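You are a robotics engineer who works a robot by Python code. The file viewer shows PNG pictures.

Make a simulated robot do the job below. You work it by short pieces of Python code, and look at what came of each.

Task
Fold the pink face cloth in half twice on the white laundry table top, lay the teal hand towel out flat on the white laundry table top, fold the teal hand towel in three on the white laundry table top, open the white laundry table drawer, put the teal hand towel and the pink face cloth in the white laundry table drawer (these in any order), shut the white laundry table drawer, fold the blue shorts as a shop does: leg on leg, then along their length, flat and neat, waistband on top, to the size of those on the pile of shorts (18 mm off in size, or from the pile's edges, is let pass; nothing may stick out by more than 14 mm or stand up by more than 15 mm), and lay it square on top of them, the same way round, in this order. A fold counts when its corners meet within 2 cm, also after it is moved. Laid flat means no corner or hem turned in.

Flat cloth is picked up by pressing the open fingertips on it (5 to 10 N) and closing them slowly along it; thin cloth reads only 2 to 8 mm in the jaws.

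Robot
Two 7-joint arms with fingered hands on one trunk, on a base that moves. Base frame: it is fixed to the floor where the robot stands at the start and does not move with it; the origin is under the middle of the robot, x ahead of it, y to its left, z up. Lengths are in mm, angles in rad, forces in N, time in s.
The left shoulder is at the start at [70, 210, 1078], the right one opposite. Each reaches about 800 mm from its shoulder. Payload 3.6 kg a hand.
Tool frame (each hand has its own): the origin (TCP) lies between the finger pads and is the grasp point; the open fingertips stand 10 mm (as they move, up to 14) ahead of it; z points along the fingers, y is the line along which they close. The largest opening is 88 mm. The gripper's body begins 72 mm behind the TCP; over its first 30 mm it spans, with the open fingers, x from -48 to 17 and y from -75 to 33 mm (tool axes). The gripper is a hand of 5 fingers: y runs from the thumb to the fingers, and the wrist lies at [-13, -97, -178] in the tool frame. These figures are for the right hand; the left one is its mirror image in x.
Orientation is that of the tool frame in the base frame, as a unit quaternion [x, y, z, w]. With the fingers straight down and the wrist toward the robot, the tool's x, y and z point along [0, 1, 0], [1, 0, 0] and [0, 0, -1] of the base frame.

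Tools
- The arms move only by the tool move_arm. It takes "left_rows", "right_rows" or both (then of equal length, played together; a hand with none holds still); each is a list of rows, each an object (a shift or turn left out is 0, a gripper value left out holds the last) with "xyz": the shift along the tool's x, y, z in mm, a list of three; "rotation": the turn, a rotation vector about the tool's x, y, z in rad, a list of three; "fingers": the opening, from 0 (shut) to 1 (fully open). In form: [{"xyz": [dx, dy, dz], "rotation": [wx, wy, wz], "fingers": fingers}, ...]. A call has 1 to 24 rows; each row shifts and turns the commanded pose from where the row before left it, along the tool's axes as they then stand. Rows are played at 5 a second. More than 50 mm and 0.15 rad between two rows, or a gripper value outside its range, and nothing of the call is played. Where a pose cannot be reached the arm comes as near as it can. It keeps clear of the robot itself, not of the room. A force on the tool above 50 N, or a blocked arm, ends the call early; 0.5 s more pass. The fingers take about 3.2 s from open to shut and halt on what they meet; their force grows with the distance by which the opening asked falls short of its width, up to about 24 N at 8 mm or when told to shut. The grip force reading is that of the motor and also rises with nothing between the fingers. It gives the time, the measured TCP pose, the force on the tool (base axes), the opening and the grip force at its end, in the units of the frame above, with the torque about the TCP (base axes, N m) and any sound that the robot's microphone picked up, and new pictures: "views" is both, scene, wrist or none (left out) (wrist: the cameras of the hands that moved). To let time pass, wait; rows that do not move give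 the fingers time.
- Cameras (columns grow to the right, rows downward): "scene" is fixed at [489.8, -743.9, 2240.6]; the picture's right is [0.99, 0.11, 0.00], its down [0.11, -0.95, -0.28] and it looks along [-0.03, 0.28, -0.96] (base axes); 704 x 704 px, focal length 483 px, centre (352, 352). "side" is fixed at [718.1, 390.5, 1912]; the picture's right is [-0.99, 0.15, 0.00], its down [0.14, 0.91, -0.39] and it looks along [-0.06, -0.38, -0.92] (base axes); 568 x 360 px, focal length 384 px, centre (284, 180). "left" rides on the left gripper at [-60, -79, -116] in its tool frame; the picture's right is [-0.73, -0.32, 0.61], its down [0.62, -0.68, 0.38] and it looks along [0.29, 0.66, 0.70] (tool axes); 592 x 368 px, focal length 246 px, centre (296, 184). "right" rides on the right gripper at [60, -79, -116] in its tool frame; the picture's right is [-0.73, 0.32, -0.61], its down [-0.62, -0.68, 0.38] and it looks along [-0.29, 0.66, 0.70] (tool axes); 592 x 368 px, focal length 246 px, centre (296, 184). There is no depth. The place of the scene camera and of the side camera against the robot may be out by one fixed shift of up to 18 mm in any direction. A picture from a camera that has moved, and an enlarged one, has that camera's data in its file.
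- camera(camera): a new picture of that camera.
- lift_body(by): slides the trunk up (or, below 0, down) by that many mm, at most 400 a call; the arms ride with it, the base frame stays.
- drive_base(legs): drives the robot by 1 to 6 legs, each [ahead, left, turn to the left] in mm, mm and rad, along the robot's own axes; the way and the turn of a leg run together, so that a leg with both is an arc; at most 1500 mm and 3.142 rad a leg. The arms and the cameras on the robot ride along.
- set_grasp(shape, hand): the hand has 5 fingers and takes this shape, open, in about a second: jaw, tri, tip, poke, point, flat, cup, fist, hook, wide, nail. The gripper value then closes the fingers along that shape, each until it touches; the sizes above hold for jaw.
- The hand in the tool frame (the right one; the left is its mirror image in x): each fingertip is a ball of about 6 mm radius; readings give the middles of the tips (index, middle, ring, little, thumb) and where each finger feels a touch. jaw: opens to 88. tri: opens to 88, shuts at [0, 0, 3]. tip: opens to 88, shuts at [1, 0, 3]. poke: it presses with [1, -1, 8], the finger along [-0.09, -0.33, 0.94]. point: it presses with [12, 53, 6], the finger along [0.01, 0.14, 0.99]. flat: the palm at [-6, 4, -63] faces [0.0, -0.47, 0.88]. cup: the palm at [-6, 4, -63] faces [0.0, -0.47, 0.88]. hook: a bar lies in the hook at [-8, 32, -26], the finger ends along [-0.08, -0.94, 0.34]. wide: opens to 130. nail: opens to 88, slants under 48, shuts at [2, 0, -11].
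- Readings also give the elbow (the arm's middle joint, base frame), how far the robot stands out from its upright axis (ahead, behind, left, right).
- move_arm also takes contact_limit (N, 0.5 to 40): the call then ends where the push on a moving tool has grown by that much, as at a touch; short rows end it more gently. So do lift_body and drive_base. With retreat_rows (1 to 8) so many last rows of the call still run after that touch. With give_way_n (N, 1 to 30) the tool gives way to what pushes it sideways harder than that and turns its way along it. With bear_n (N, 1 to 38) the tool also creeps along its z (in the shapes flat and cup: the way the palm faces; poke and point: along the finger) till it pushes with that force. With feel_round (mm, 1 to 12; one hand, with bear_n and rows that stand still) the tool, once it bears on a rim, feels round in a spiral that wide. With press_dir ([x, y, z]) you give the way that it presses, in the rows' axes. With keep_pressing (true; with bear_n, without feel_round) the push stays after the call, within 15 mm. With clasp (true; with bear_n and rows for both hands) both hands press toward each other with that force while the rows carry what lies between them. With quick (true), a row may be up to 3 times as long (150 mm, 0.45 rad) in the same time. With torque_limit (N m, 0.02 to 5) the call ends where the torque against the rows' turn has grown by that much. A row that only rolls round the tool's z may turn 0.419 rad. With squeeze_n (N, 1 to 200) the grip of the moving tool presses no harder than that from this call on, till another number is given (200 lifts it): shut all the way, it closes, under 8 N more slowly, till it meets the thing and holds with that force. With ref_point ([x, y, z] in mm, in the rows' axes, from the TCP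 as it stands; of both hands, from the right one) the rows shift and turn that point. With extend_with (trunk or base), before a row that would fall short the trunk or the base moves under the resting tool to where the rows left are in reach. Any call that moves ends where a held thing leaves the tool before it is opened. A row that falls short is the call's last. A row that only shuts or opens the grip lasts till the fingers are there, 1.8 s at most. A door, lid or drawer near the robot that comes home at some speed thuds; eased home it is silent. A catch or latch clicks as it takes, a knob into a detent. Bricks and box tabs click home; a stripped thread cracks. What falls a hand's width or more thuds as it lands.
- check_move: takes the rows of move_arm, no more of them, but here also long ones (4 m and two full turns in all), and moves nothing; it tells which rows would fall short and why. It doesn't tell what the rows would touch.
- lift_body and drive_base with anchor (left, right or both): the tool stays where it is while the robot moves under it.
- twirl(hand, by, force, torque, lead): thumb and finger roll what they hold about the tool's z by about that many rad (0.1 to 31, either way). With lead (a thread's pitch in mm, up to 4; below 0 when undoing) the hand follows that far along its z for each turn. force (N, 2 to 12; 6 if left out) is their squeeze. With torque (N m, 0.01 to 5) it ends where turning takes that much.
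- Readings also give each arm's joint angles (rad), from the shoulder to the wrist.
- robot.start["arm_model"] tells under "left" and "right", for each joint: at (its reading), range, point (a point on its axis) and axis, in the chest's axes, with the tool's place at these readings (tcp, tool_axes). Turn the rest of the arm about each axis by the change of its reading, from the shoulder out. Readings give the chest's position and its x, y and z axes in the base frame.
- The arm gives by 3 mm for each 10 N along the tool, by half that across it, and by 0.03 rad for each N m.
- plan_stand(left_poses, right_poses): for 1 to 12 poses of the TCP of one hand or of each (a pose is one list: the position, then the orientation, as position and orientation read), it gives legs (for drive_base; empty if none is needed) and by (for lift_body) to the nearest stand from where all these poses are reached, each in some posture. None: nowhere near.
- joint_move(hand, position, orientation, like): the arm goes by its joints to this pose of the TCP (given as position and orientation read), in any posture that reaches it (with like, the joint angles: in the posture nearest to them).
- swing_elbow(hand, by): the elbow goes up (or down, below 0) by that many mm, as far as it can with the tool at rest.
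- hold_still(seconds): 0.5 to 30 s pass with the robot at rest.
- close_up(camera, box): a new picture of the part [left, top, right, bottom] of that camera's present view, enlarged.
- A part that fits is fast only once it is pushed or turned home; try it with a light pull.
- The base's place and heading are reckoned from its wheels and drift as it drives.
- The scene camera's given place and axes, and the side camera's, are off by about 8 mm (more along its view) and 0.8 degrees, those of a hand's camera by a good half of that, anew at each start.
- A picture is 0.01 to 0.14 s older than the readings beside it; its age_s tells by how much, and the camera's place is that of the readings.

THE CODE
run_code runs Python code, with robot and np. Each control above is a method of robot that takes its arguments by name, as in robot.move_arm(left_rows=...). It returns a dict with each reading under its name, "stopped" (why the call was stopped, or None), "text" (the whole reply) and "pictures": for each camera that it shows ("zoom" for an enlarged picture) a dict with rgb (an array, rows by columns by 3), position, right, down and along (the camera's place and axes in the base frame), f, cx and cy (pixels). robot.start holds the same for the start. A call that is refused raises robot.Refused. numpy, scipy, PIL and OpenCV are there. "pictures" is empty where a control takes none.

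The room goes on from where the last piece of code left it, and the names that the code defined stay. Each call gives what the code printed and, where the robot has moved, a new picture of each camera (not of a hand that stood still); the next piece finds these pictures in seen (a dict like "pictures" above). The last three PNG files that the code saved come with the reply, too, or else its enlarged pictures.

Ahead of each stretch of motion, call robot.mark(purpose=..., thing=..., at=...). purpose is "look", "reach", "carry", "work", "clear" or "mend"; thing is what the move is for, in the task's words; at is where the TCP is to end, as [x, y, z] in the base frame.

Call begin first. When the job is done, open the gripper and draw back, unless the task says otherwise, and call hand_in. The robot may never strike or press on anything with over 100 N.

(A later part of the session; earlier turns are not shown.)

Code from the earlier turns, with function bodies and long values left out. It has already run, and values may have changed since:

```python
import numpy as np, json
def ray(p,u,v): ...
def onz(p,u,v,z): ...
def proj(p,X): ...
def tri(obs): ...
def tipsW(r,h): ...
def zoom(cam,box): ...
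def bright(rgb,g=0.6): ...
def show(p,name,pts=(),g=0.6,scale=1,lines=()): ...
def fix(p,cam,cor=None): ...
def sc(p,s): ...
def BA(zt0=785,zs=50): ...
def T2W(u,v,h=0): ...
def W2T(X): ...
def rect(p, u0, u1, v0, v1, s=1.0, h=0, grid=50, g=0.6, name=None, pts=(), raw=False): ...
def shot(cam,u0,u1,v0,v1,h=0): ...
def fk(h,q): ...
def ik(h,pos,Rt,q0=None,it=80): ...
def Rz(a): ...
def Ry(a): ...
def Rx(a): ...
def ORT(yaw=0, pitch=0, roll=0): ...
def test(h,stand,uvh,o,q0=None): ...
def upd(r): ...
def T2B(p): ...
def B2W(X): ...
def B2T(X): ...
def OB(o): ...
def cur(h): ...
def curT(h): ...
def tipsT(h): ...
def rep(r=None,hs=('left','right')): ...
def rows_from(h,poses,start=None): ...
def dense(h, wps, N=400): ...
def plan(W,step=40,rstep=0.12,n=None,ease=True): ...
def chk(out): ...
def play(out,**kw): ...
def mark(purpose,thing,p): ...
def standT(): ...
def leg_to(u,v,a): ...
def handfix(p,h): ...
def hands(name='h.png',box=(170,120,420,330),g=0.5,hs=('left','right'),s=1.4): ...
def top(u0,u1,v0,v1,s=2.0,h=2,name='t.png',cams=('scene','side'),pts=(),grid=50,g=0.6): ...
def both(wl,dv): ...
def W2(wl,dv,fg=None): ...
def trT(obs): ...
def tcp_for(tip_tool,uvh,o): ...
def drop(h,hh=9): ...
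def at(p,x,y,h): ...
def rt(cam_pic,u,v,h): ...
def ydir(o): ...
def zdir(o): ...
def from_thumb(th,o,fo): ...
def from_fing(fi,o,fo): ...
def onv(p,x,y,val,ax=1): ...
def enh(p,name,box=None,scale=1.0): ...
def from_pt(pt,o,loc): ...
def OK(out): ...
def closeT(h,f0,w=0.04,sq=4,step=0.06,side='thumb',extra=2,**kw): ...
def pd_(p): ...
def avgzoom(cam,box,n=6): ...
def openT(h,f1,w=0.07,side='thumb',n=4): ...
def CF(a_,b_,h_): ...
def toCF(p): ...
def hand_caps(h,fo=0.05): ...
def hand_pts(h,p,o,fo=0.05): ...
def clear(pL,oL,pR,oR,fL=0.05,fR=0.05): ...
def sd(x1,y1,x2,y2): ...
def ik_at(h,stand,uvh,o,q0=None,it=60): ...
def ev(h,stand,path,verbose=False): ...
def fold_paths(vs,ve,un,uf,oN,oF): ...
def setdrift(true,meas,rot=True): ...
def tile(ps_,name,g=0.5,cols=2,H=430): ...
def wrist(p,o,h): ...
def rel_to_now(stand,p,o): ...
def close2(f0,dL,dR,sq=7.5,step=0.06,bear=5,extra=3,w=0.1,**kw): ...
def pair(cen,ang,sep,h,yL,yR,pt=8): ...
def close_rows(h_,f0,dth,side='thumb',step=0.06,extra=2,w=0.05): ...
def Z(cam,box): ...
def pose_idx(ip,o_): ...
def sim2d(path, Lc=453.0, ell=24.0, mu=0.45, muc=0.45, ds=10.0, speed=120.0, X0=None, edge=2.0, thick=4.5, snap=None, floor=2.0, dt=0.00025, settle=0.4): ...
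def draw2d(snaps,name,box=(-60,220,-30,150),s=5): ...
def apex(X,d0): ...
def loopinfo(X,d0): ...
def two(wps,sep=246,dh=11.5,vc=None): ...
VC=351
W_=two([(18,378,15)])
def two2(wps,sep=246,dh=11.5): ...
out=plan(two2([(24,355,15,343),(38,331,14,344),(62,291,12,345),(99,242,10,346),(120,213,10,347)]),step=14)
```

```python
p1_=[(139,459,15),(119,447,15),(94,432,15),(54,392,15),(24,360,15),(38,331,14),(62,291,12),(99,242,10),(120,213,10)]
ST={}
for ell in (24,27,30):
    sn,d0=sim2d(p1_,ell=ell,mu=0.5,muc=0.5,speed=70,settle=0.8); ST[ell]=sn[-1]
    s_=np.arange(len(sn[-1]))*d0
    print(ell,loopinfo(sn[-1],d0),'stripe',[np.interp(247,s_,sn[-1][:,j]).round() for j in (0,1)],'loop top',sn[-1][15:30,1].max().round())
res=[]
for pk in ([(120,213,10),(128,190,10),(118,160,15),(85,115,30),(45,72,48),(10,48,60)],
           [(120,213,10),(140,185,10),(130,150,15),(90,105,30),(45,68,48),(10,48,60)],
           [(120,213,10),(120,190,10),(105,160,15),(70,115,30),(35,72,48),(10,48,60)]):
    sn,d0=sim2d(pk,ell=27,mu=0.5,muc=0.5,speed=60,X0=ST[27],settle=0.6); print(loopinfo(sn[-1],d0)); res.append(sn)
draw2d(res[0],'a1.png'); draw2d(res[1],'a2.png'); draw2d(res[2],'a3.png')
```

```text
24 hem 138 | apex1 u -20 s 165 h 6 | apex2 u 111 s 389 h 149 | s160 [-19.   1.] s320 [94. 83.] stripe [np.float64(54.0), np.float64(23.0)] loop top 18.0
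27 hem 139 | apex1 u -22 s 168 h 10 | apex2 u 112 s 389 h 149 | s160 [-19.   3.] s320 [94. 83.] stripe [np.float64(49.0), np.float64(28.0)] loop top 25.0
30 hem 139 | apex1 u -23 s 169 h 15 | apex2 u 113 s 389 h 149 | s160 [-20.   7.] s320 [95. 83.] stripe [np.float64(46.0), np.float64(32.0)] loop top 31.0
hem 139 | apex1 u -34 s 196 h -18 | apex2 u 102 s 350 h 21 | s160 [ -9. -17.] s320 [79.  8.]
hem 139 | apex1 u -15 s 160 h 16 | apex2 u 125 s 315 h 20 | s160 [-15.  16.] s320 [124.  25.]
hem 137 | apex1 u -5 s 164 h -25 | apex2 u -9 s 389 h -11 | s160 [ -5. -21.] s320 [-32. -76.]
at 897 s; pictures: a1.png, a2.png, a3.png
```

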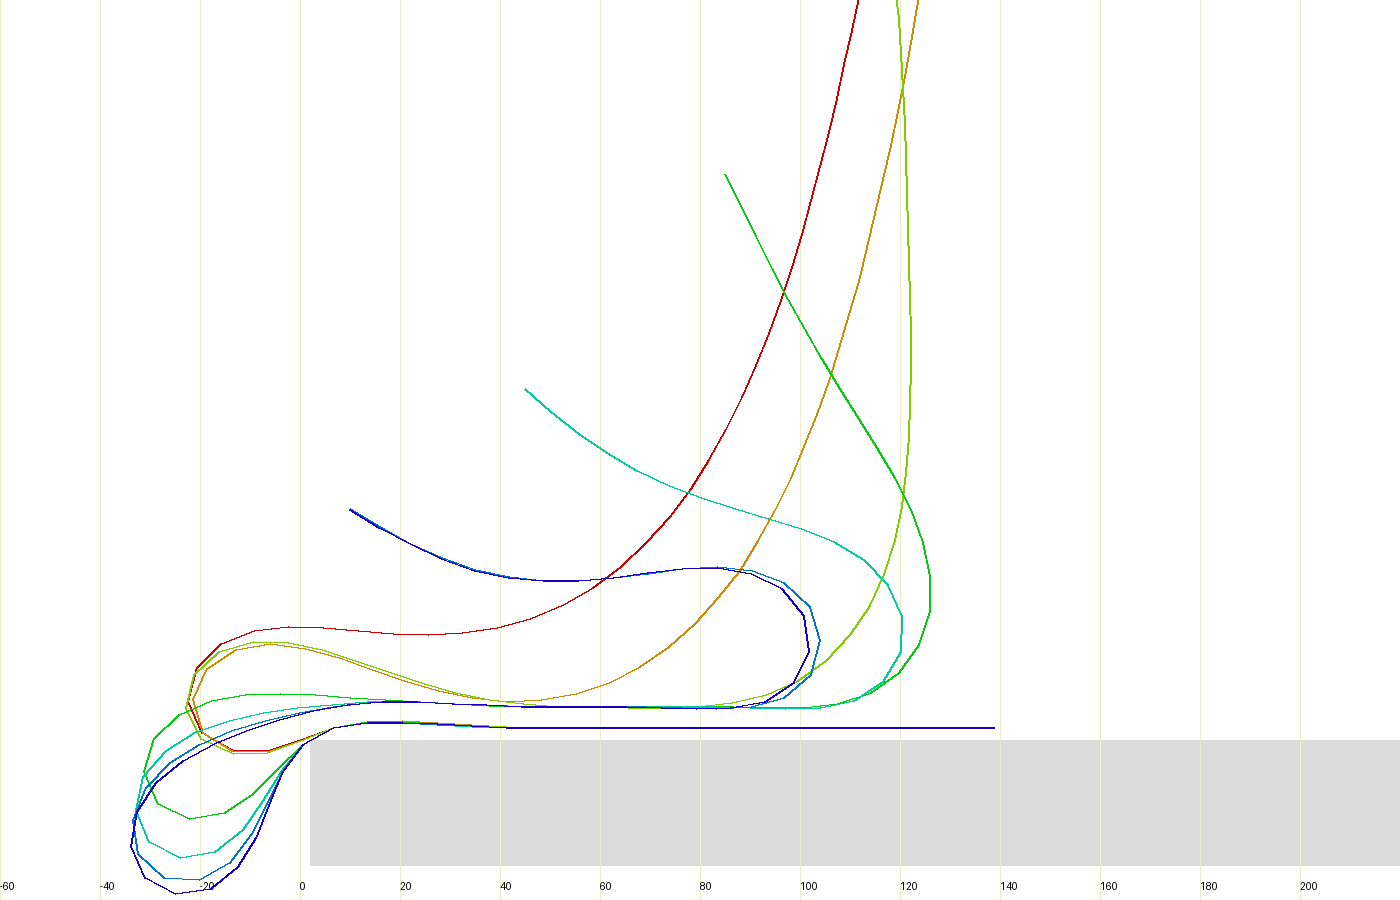

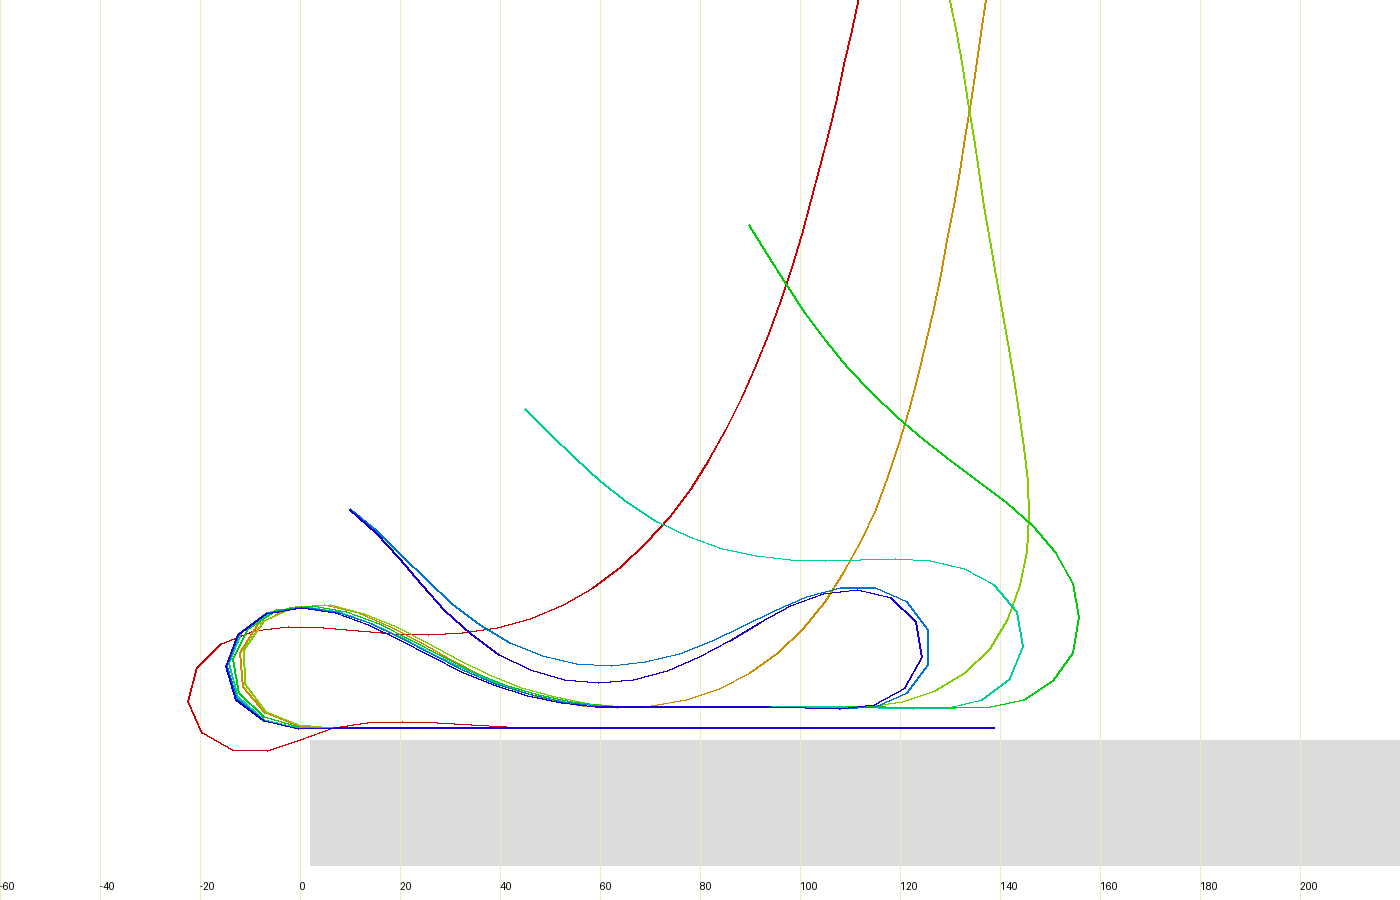

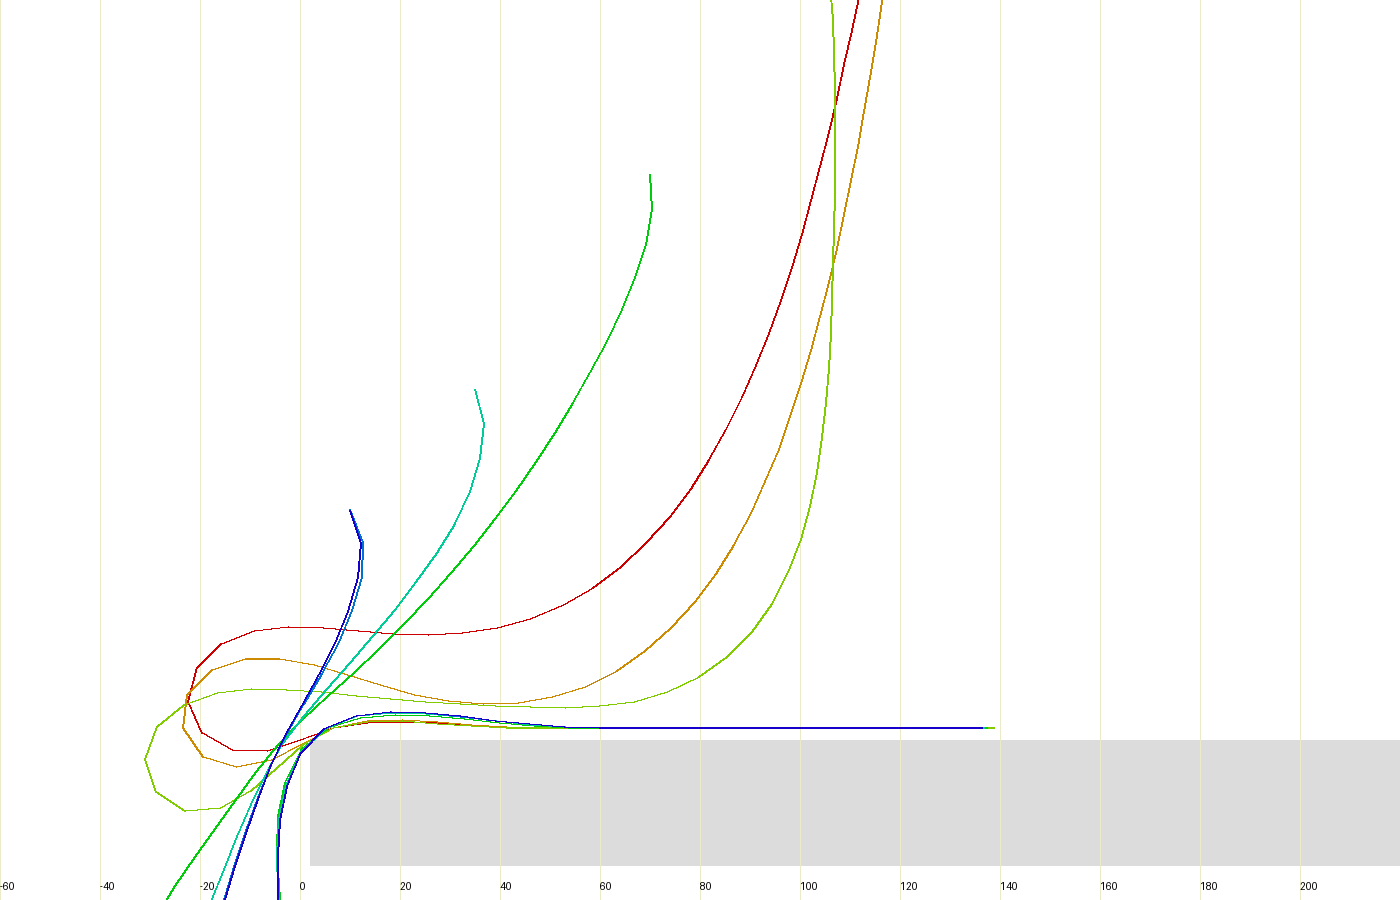

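```python
for ell,Lc in ((16,450),(19,450),(19,444),(22,442)):
    sn,d0=sim2d([(p_[0]-2,p_[1],p_[2]) if i_<5 else p_ for i_,p_ in enumerate(p1_)][0:1]+p1_[1:],Lc=Lc,ell=ell,mu=0.5,muc=0.5,speed=70,settle=0.8); ST[(ell,Lc)]=sn[-1]
    s_=np.arange(len(sn[-1]))*d0
    print(ell,Lc,loopinfo(sn[-1],d0),'stripe',[float(np.interp(247,s_,sn[-1][:,j]).round()) for j in (0,1)],'loop top',sn[-1][15:30,1].max().round())
```

```text
16 450 hem 136 | apex1 u -9 s 149 h 10 | apex2 u 116 s 389 h 152 | s160 [-2. 17.] s320 [108.  83.] stripe [82.0, 16.0] loop top 17.0
19 450 hem 158 | apex1 u 7 s 155 h 13 | apex2 u 118 s 389 h 152 | s160 [ 9. 18.] s320 [113.  83.] stripe [91.0, 15.0] loop top 22.0
19 444 hem 156 | apex1 u 9 s 151 h 13 | apex2 u 118 s 389 h 158 | s160 [14. 20.] s320 [114.  89.] stripe [96.0, 19.0] loop top 22.0
22 442 hem 159 | apex1 u 15 s 150 h 14 | apex2 u 119 s 389 h 160 | s160 [20. 22.] s320 [116.  91.] stripe [100.0, 21.0] loop top 24.0
at 897 s; pictures: none, as the robot has not moved
```

```python
MOD=[(16.5,452,0.6,0.4),(16.5,452,0.6,0.8),(19,453,0.8,0.5)]
for m_ in MOD:
    sn,d0=sim2d([(137,459,15)]+p1_[1:],Lc=m_[1],ell=m_[0],mu=m_[2],muc=m_[3],speed=70,settle=0.8); ST[m_]=sn[-1]; print(m_,loopinfo(sn[-1],d0))
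paths=[[(120,213,10),(130,192,10),(126,160,15),(92,112,30),(50,72,48),(10,48,60)],
       [(120,213,10),(138,183,10),(135,150,15),(100,105,30),(52,66,48),(10,48,60)]]
for j,pk in enumerate(paths):
    for m_ in MOD:
        sn,d0=sim2d(pk,Lc=m_[1],ell=m_[0],mu=m_[2],muc=m_[3],speed=60,X0=ST[m_],settle=0.6); print(j,m_,loopinfo(sn[-1],d0))
        if m_==MOD[0]: draw2d(sn,'a%d.png'%(j+1))
```

```text
(16.5, 452, 0.6, 0.4) hem 135 | apex1 u -18 s 160 h -0 | apex2 u 112 s 389 h 150 | s160 [-18.  -0.] s320 [97. 83.]
(16.5, 452, 0.6, 0.8) hem 135 | apex1 u -17 s 159 h -1 | apex2 u 112 s 389 h 150 | s160 [-17.   0.] s320 [97. 83.]
(19, 453, 0.8, 0.5) hem 135 | apex1 u -20 s 163 h -1 | apex2 u 110 s 389 h 150 | s160 [-20.  -4.] s320 [93. 83.]
0 (16.5, 452, 0.6, 0.4) hem 135 | apex1 u -19 s 181 h -18 | apex2 u 111 s 329 h 16 | s160 [ -4. -23.] s320 [106.   9.]
0 (16.5, 452, 0.6, 0.8) hem 135 | apex1 u -19 s 166 h -7 | apex2 u 123 s 318 h 16 | s160 [-16. -12.] s320 [122.  18.]
0 (19, 453, 0.8, 0.5) hem 135 | apex1 u -23 s 182 h -16 | apex2 u 110 s 331 h 17 | s160 [ -7. -22.] s320 [104.   9.]
1 (16.5, 452, 0.6, 0.4) hem 135 | apex1 u -20 s 179 h -17 | apex2 u 113 s 327 h 16 | s160 [ -6. -23.] s320 [109.  10.]
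1 (16.5, 452, 0.6, 0.8) hem 135 | apex1 u -19 s 166 h -6 | apex2 u 123 s 318 h 17 | s160 [-17. -12.] s320 [123.  19.]
1 (19, 453, 0.8, 0.5) hem 135 | apex1 u -23 s 180 h -14 | apex2 u 112 s 329 h 17 | s160 [ -9. -21.] s320 [107.  10.]
at 897 s; pictures: a1.png, a2.png
```

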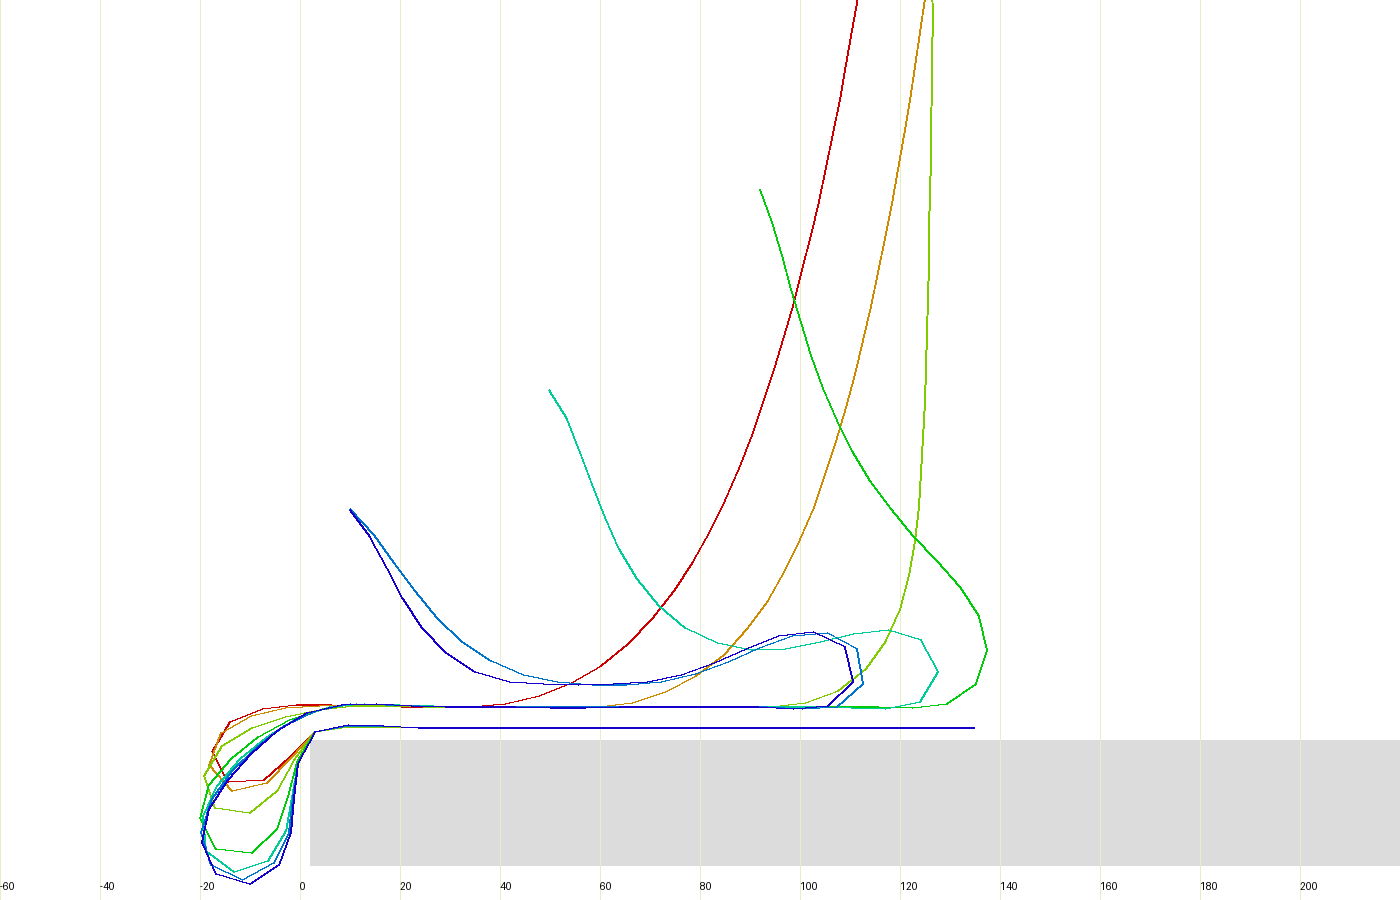

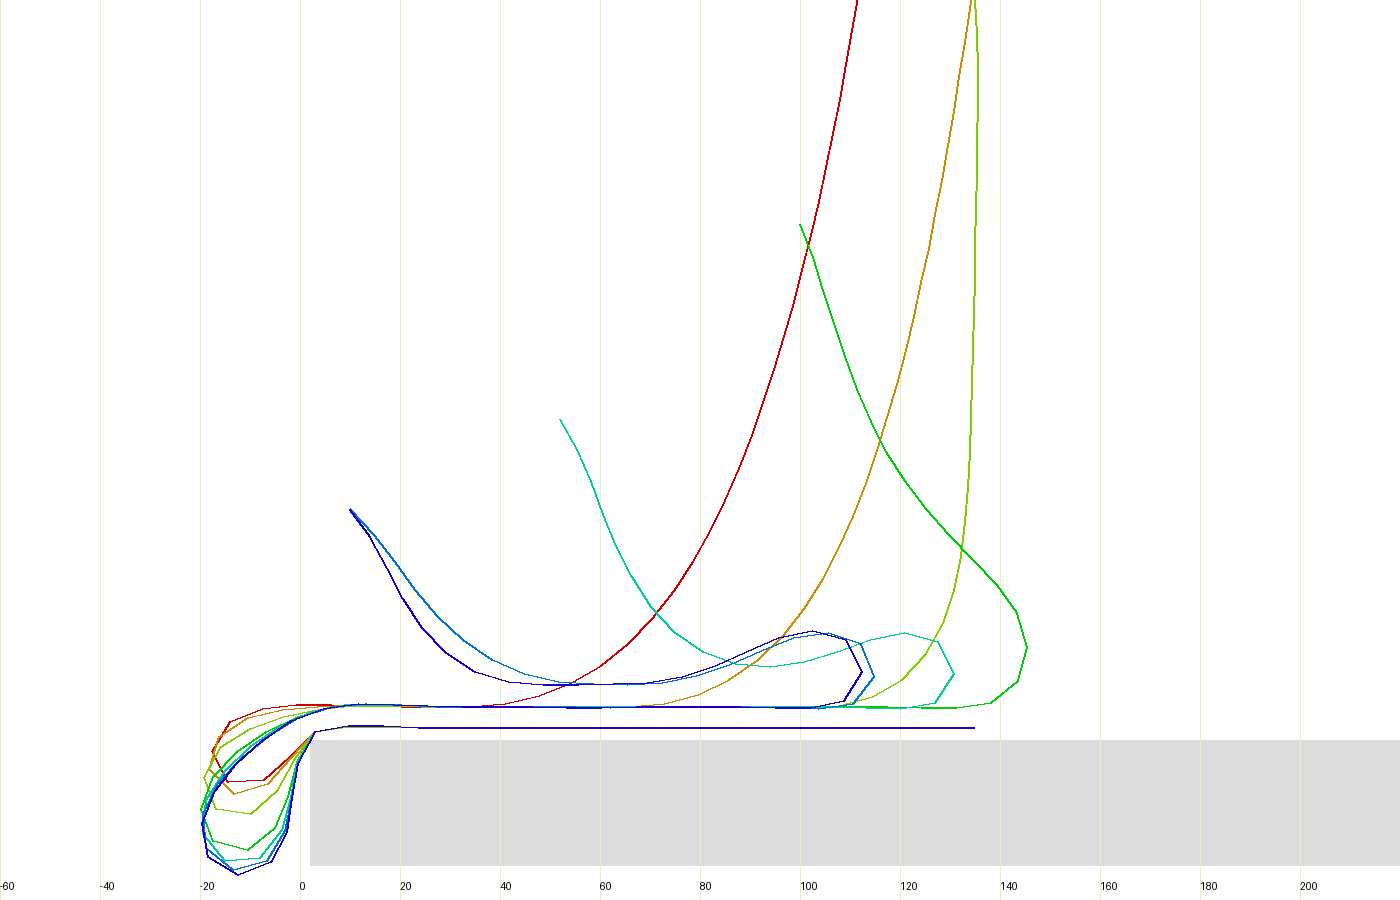

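```python
def two3(wps,sep=246):
    return {'left':[((w[0]-4,w[3]+sep/2,w[1]),(0,w[2],-57),None) for w in wps],
            'right':[((w[0]+4-11.5*np.sin(np.radians(w[2])),w[3]-sep/2,w[1]+11.5*np.cos(np.radians(w[2]))),(0,w[2],25),None) for w in wps]}
out=plan(two3([(134,188,10,349),(134,155,16,350),(108,115,32,350)]),step=14)
if OK(out):
    mark('work','teal hand towel',(104,473,115))
    r=play(out); rep(r)
    top(-60,180,170,540,s=2.4,h=12,name='a1.png',grid=20)
    pl=Z('left',(150,150,592,368)); pr=Z('right',(0,150,442,368)); tile([pl,pr],'a3.png',H=500)
```

```text
11 rows: every row is in reach
left fingertips at the last pose, as now bent (base frame): [[587.0, 161.0, 900.0], [590.0, 171.0, 891.0], [587.0, 180.0, 880.0], [585.0, 196.0, 876.0], [577.0, 160.0, 891.0]]
right fingertips at the last pose, as now bent (base frame): [[679.0, -55.0, 905.0], [685.0, -67.0, 899.0], [689.0, -79.0, 895.0], [694.0, -95.0, 899.0], [671.0, -64.0, 896.0]]
left T [104.6 472.5 115.2] o [  0.2  32.  -57.3] F [0.9, 1.1, 1.3] w 3.6 g 6.1 q [ 0.58  0.76 -0.62  1.62  1.85 -0.32 -0.13]
right T [105.  227.1 124.6] o [-0.5 31.9 25.3] F [0.8, -0.1, -0.7] w 0.0 g 6.5 q [ 1.57  0.85 -1.86  1.92  0.04 -0.69  2.02]
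t 899.2 chest z 1075.1
at 900 s; pictures: scene, right, left, side, a1.png, a3.png
```

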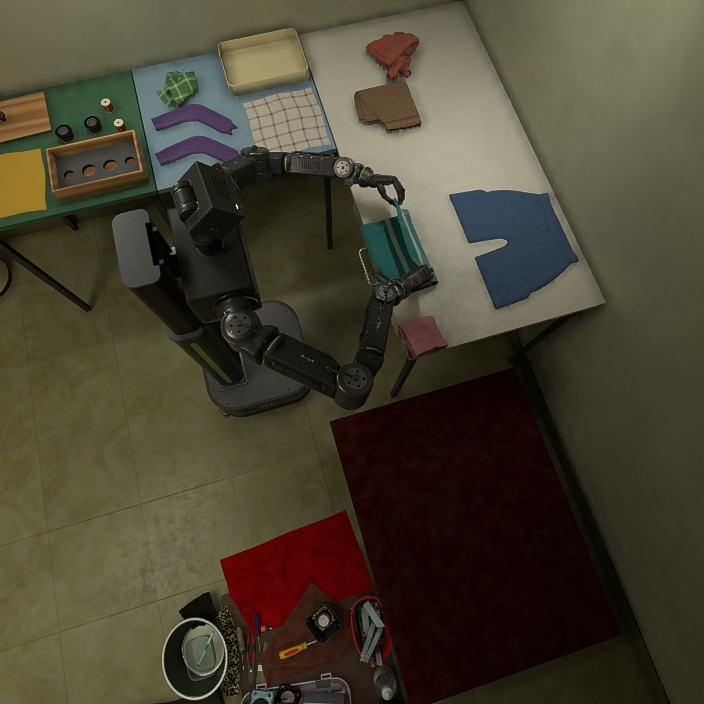

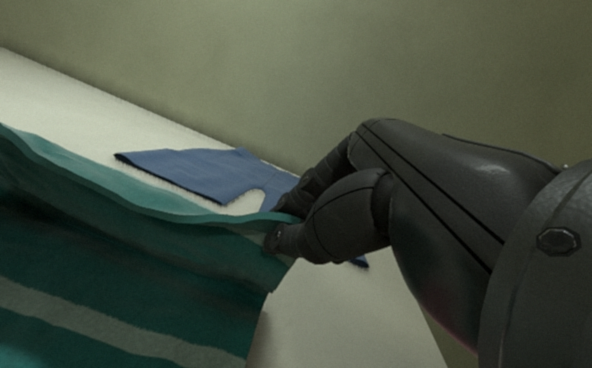

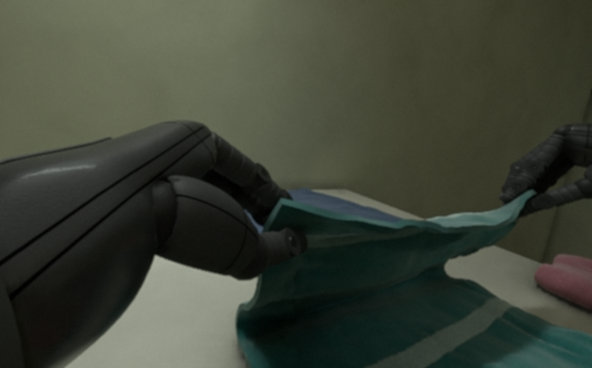

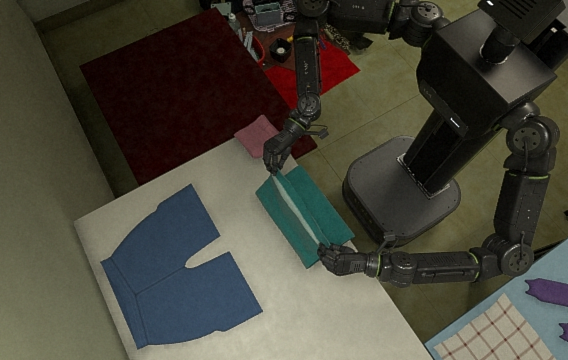

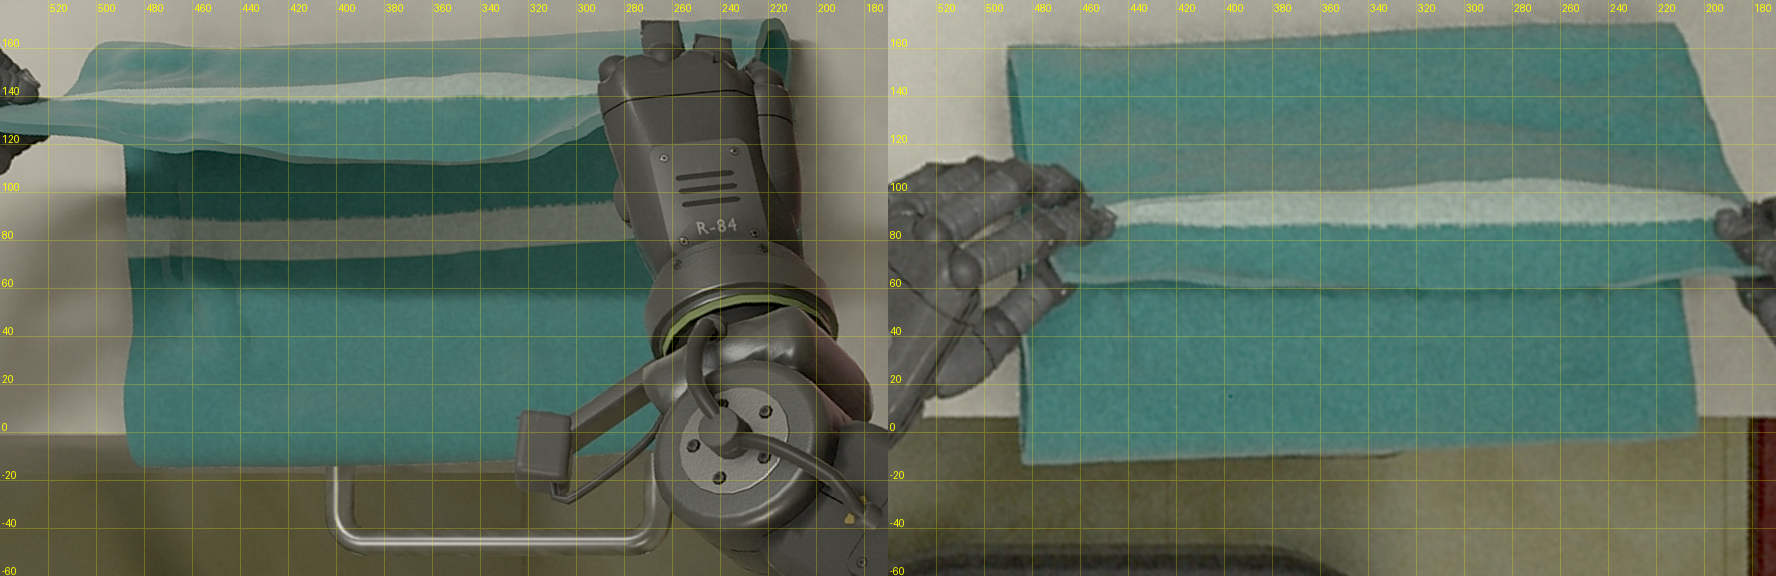

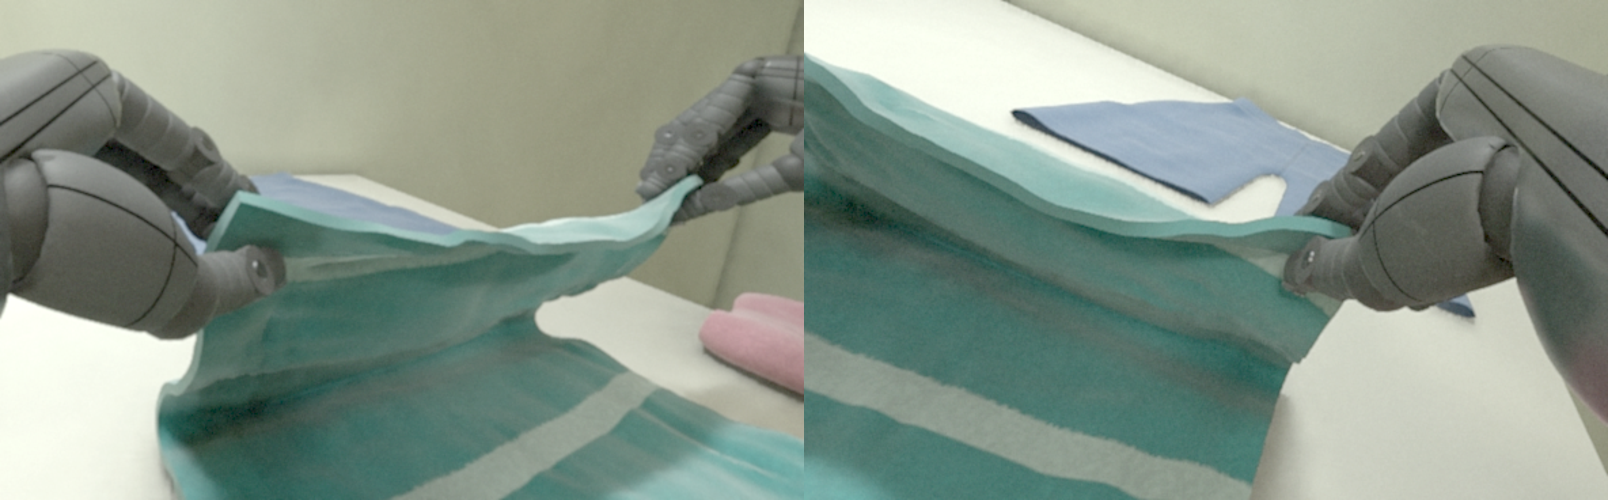

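```python
def info2(X,d0):
    s_=np.arange(len(X))*d0
    return loopinfo(X,d0)+' stripe %s'%[float(np.interp(246,s_,X[:,j]).round()) for j in (0,1)]
done=[(120,213,10),(134,188,10),(134,155,16),(108,115,32)]
for m_ in [(16,449,0.7,0.9),(18,447,0.9,0.9)]:
    kw=dict(Lc=m_[1],ell=m_[0],mu=m_[2],muc=m_[3],speed=70,settle=0.6)
    sn,d0=sim2d([(140,455,15),(122,443,15)]+p1_[2:]+done[1:],**kw); Xs=sn[-1]; print(m_,info2(Xs,d0))
    for j,pk in enumerate(([(108,115,32),(115,180,12),(85,245,10),(80,245,10),(102,215,10),(120,186,10),(120,155,16),(94,115,32)],
                           [(108,115,32),(110,180,12),(95,215,10),(85,215,10),(105,200,10),(120,186,10),(120,155,16),(94,115,32)],
                           [(108,115,32),(100,160,15),(80,190,10),(100,175,12),(112,150,16),(94,115,32)])):
        sn,d0=sim2d(pk,X0=Xs,**kw); print('  ',j,info2(sn[-1],d0))
        if m_[0]==16: draw2d(sn,'a%d.png'%(j+1))
```

```text
(16, 449, 0.7, 0.9) hem 138 | apex1 u -9 s 150 h 10 | apex2 u 161 s 332 h 14 | s160 [-3. 17.] s320 [155.   5.] stripe [82.0, 9.0]
   0 hem 138 | apex1 u -10 s 151 h 10 | apex2 u 156 s 326 h 15 | s160 [-4. 17.] s320 [154.   9.] stripe [80.0, 9.0]
   1 hem 138 | apex1 u -14 s 155 h 6 | apex2 u 153 s 330 h 17 | s160 [-11.  10.] s320 [147.   9.] stripe [73.0, 9.0]
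   2 hem 138 | apex1 u -13 s 154 h 7 | apex2 u 153 s 329 h 16 | s160 [-10.  12.] s320 [149.   9.] stripe [75.0, 9.0]
(18, 447, 0.9, 0.9) hem 138 | apex1 u -11 s 154 h 11 | apex2 u 160 s 336 h 19 | s160 [-8. 16.] s320 [150.   8.] stripe [76.0, 9.0]
   0 hem 138 | apex1 u -22 s 182 h -16 | apex2 u 126 s 351 h 25 | s160 [ -6. -19.] s320 [105.   9.] stripe [31.0, 9.0]
   1 hem 138 | apex1 u -19 s 166 h -1 | apex2 u 143 s 340 h 22 | s160 [-17.  -7.] s320 [130.   9.] stripe [56.0, 9.0]
   2 hem 138 | apex1 u -17 s 162 h 1 | apex2 u 146 s 337 h 21 | s160 [-17.  -1.] s320 [136.   9.] stripe [62.0, 9.0]
at 900 s; pictures: a1.png, a2.png, a3.png
```

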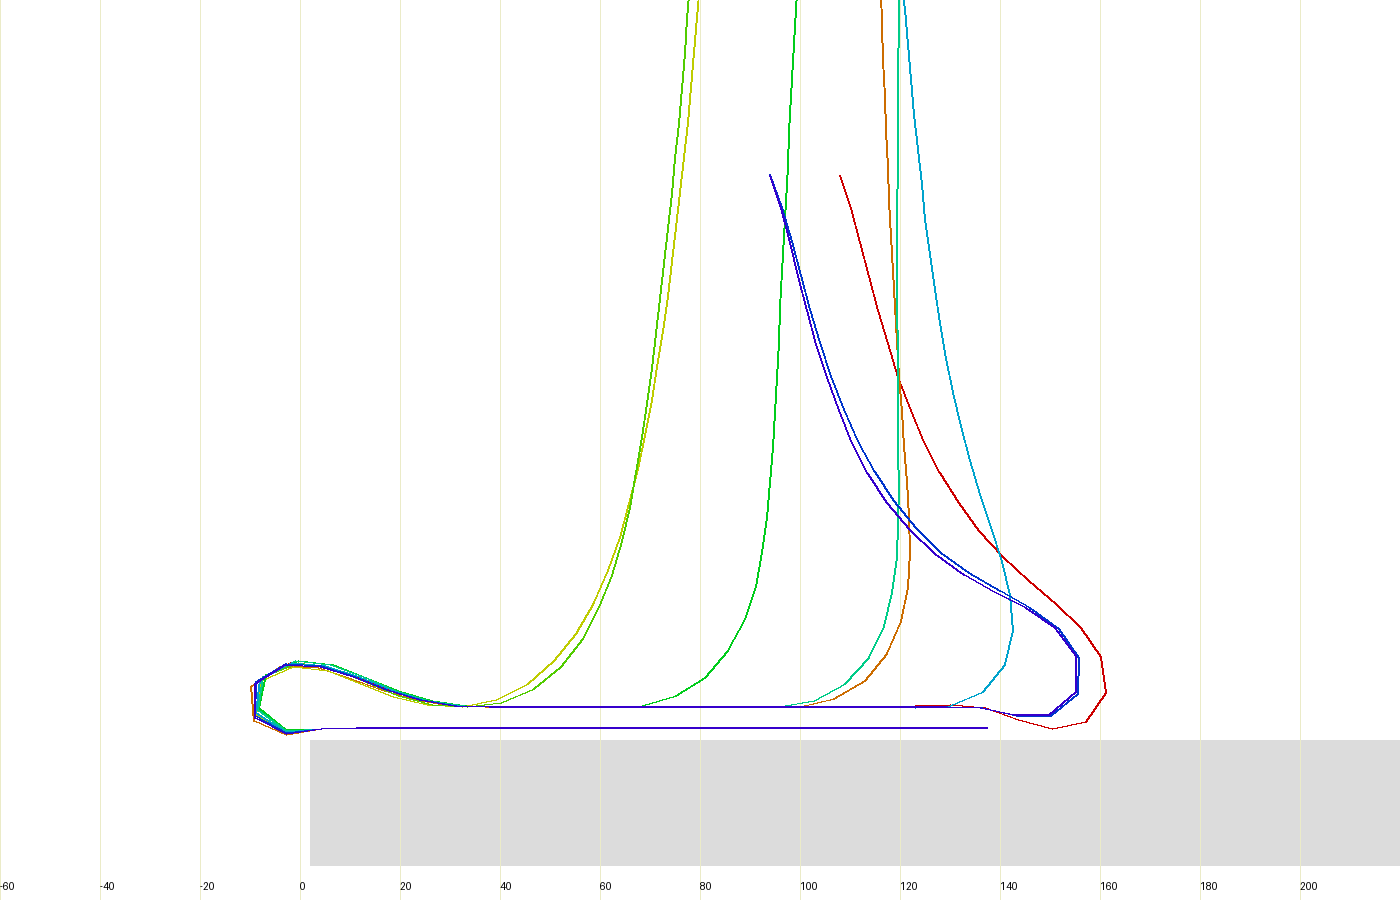

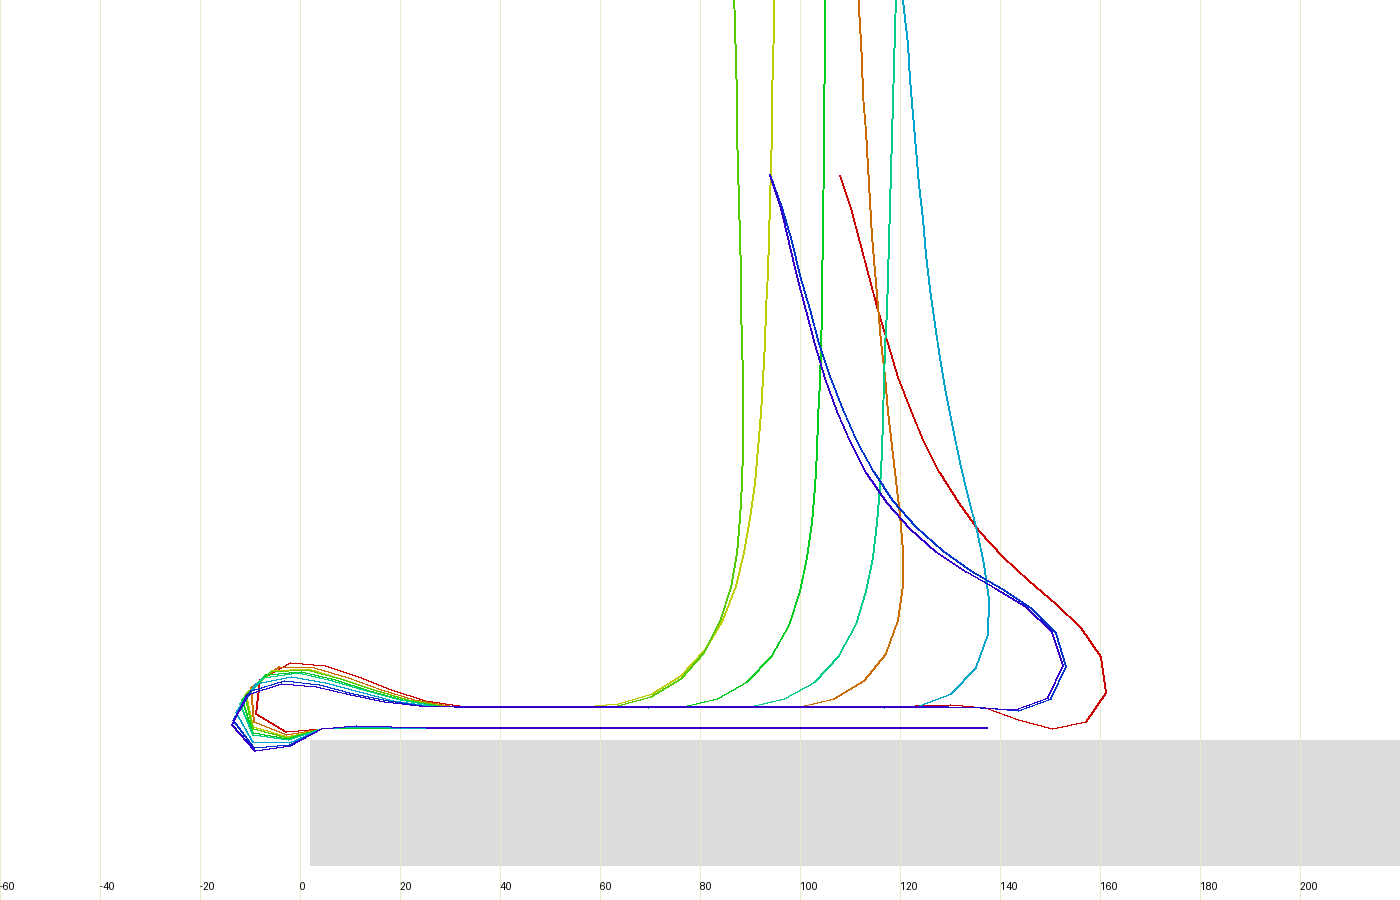

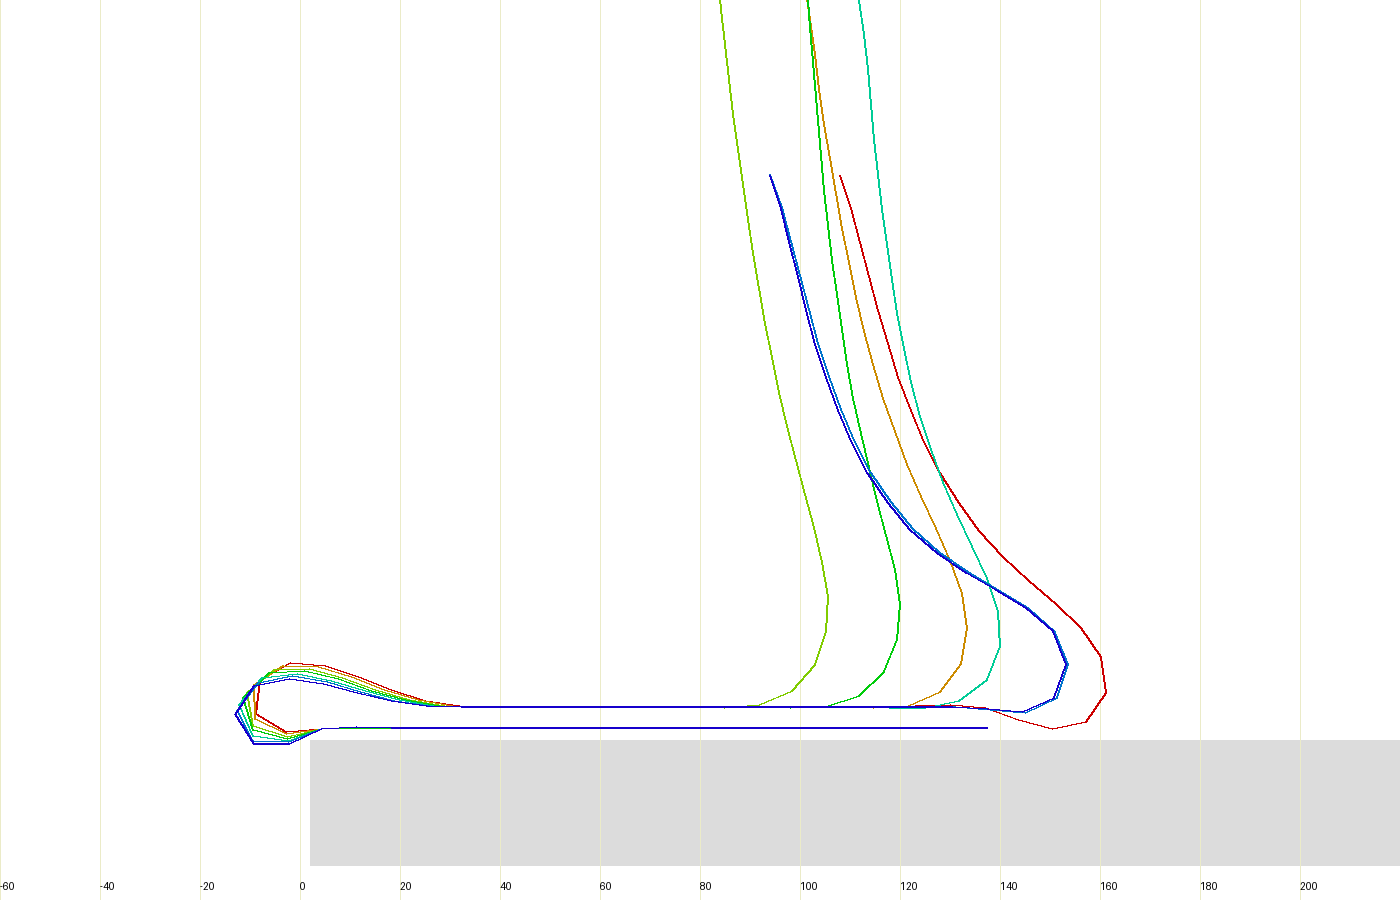

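```python
out=plan(two2([(120,160,16,349),(116,205,10,347),(92,246,10,346),(58,296,12,345),(30,345,15,344),(10,378,15,344)]),step=22)
if OK(out):
    mark('mend','teal hand towel',(10,467,378))
    r=play(out); rep(r)
    top(-40,200,170,540,s=2.4,h=5,name='a1.png',grid=20)
```

```text
18 rows: every row is in reach
left fingertips at the last pose, as now bent (base frame): [[503.0, 119.0, 1161.0], [504.0, 128.0, 1150.0], [498.0, 136.0, 1140.0], [494.0, 151.0, 1135.0], [491.0, 117.0, 1156.0]]
right fingertips at the last pose, as now bent (base frame): [[593.0, -96.0, 1169.0], [598.0, -109.0, 1163.0], [601.0, -122.0, 1159.0], [607.0, -137.0, 1164.0], [584.0, -106.0, 1163.0]]
left T [  9.9 466.3 377.7] o [ -0.2  15.2 -57. ] F [0.4, 1.4, 1.0] w 3.9 g 5.9 q [ 1.36  1.08 -0.83  2.    1.52 -0.83  1.18]
right T [ 10.4 221.9 389.8] o [ 0.2 15.  24.6] F [0.0, 0.1, -0.7] w 0.0 g 6.3 q [ 2.49  0.86 -1.96  1.93  1.58 -0.89  1.28]
t 903.6 chest z 1074.7
at 904 s; pictures: scene, right, left, side, a1.png
```

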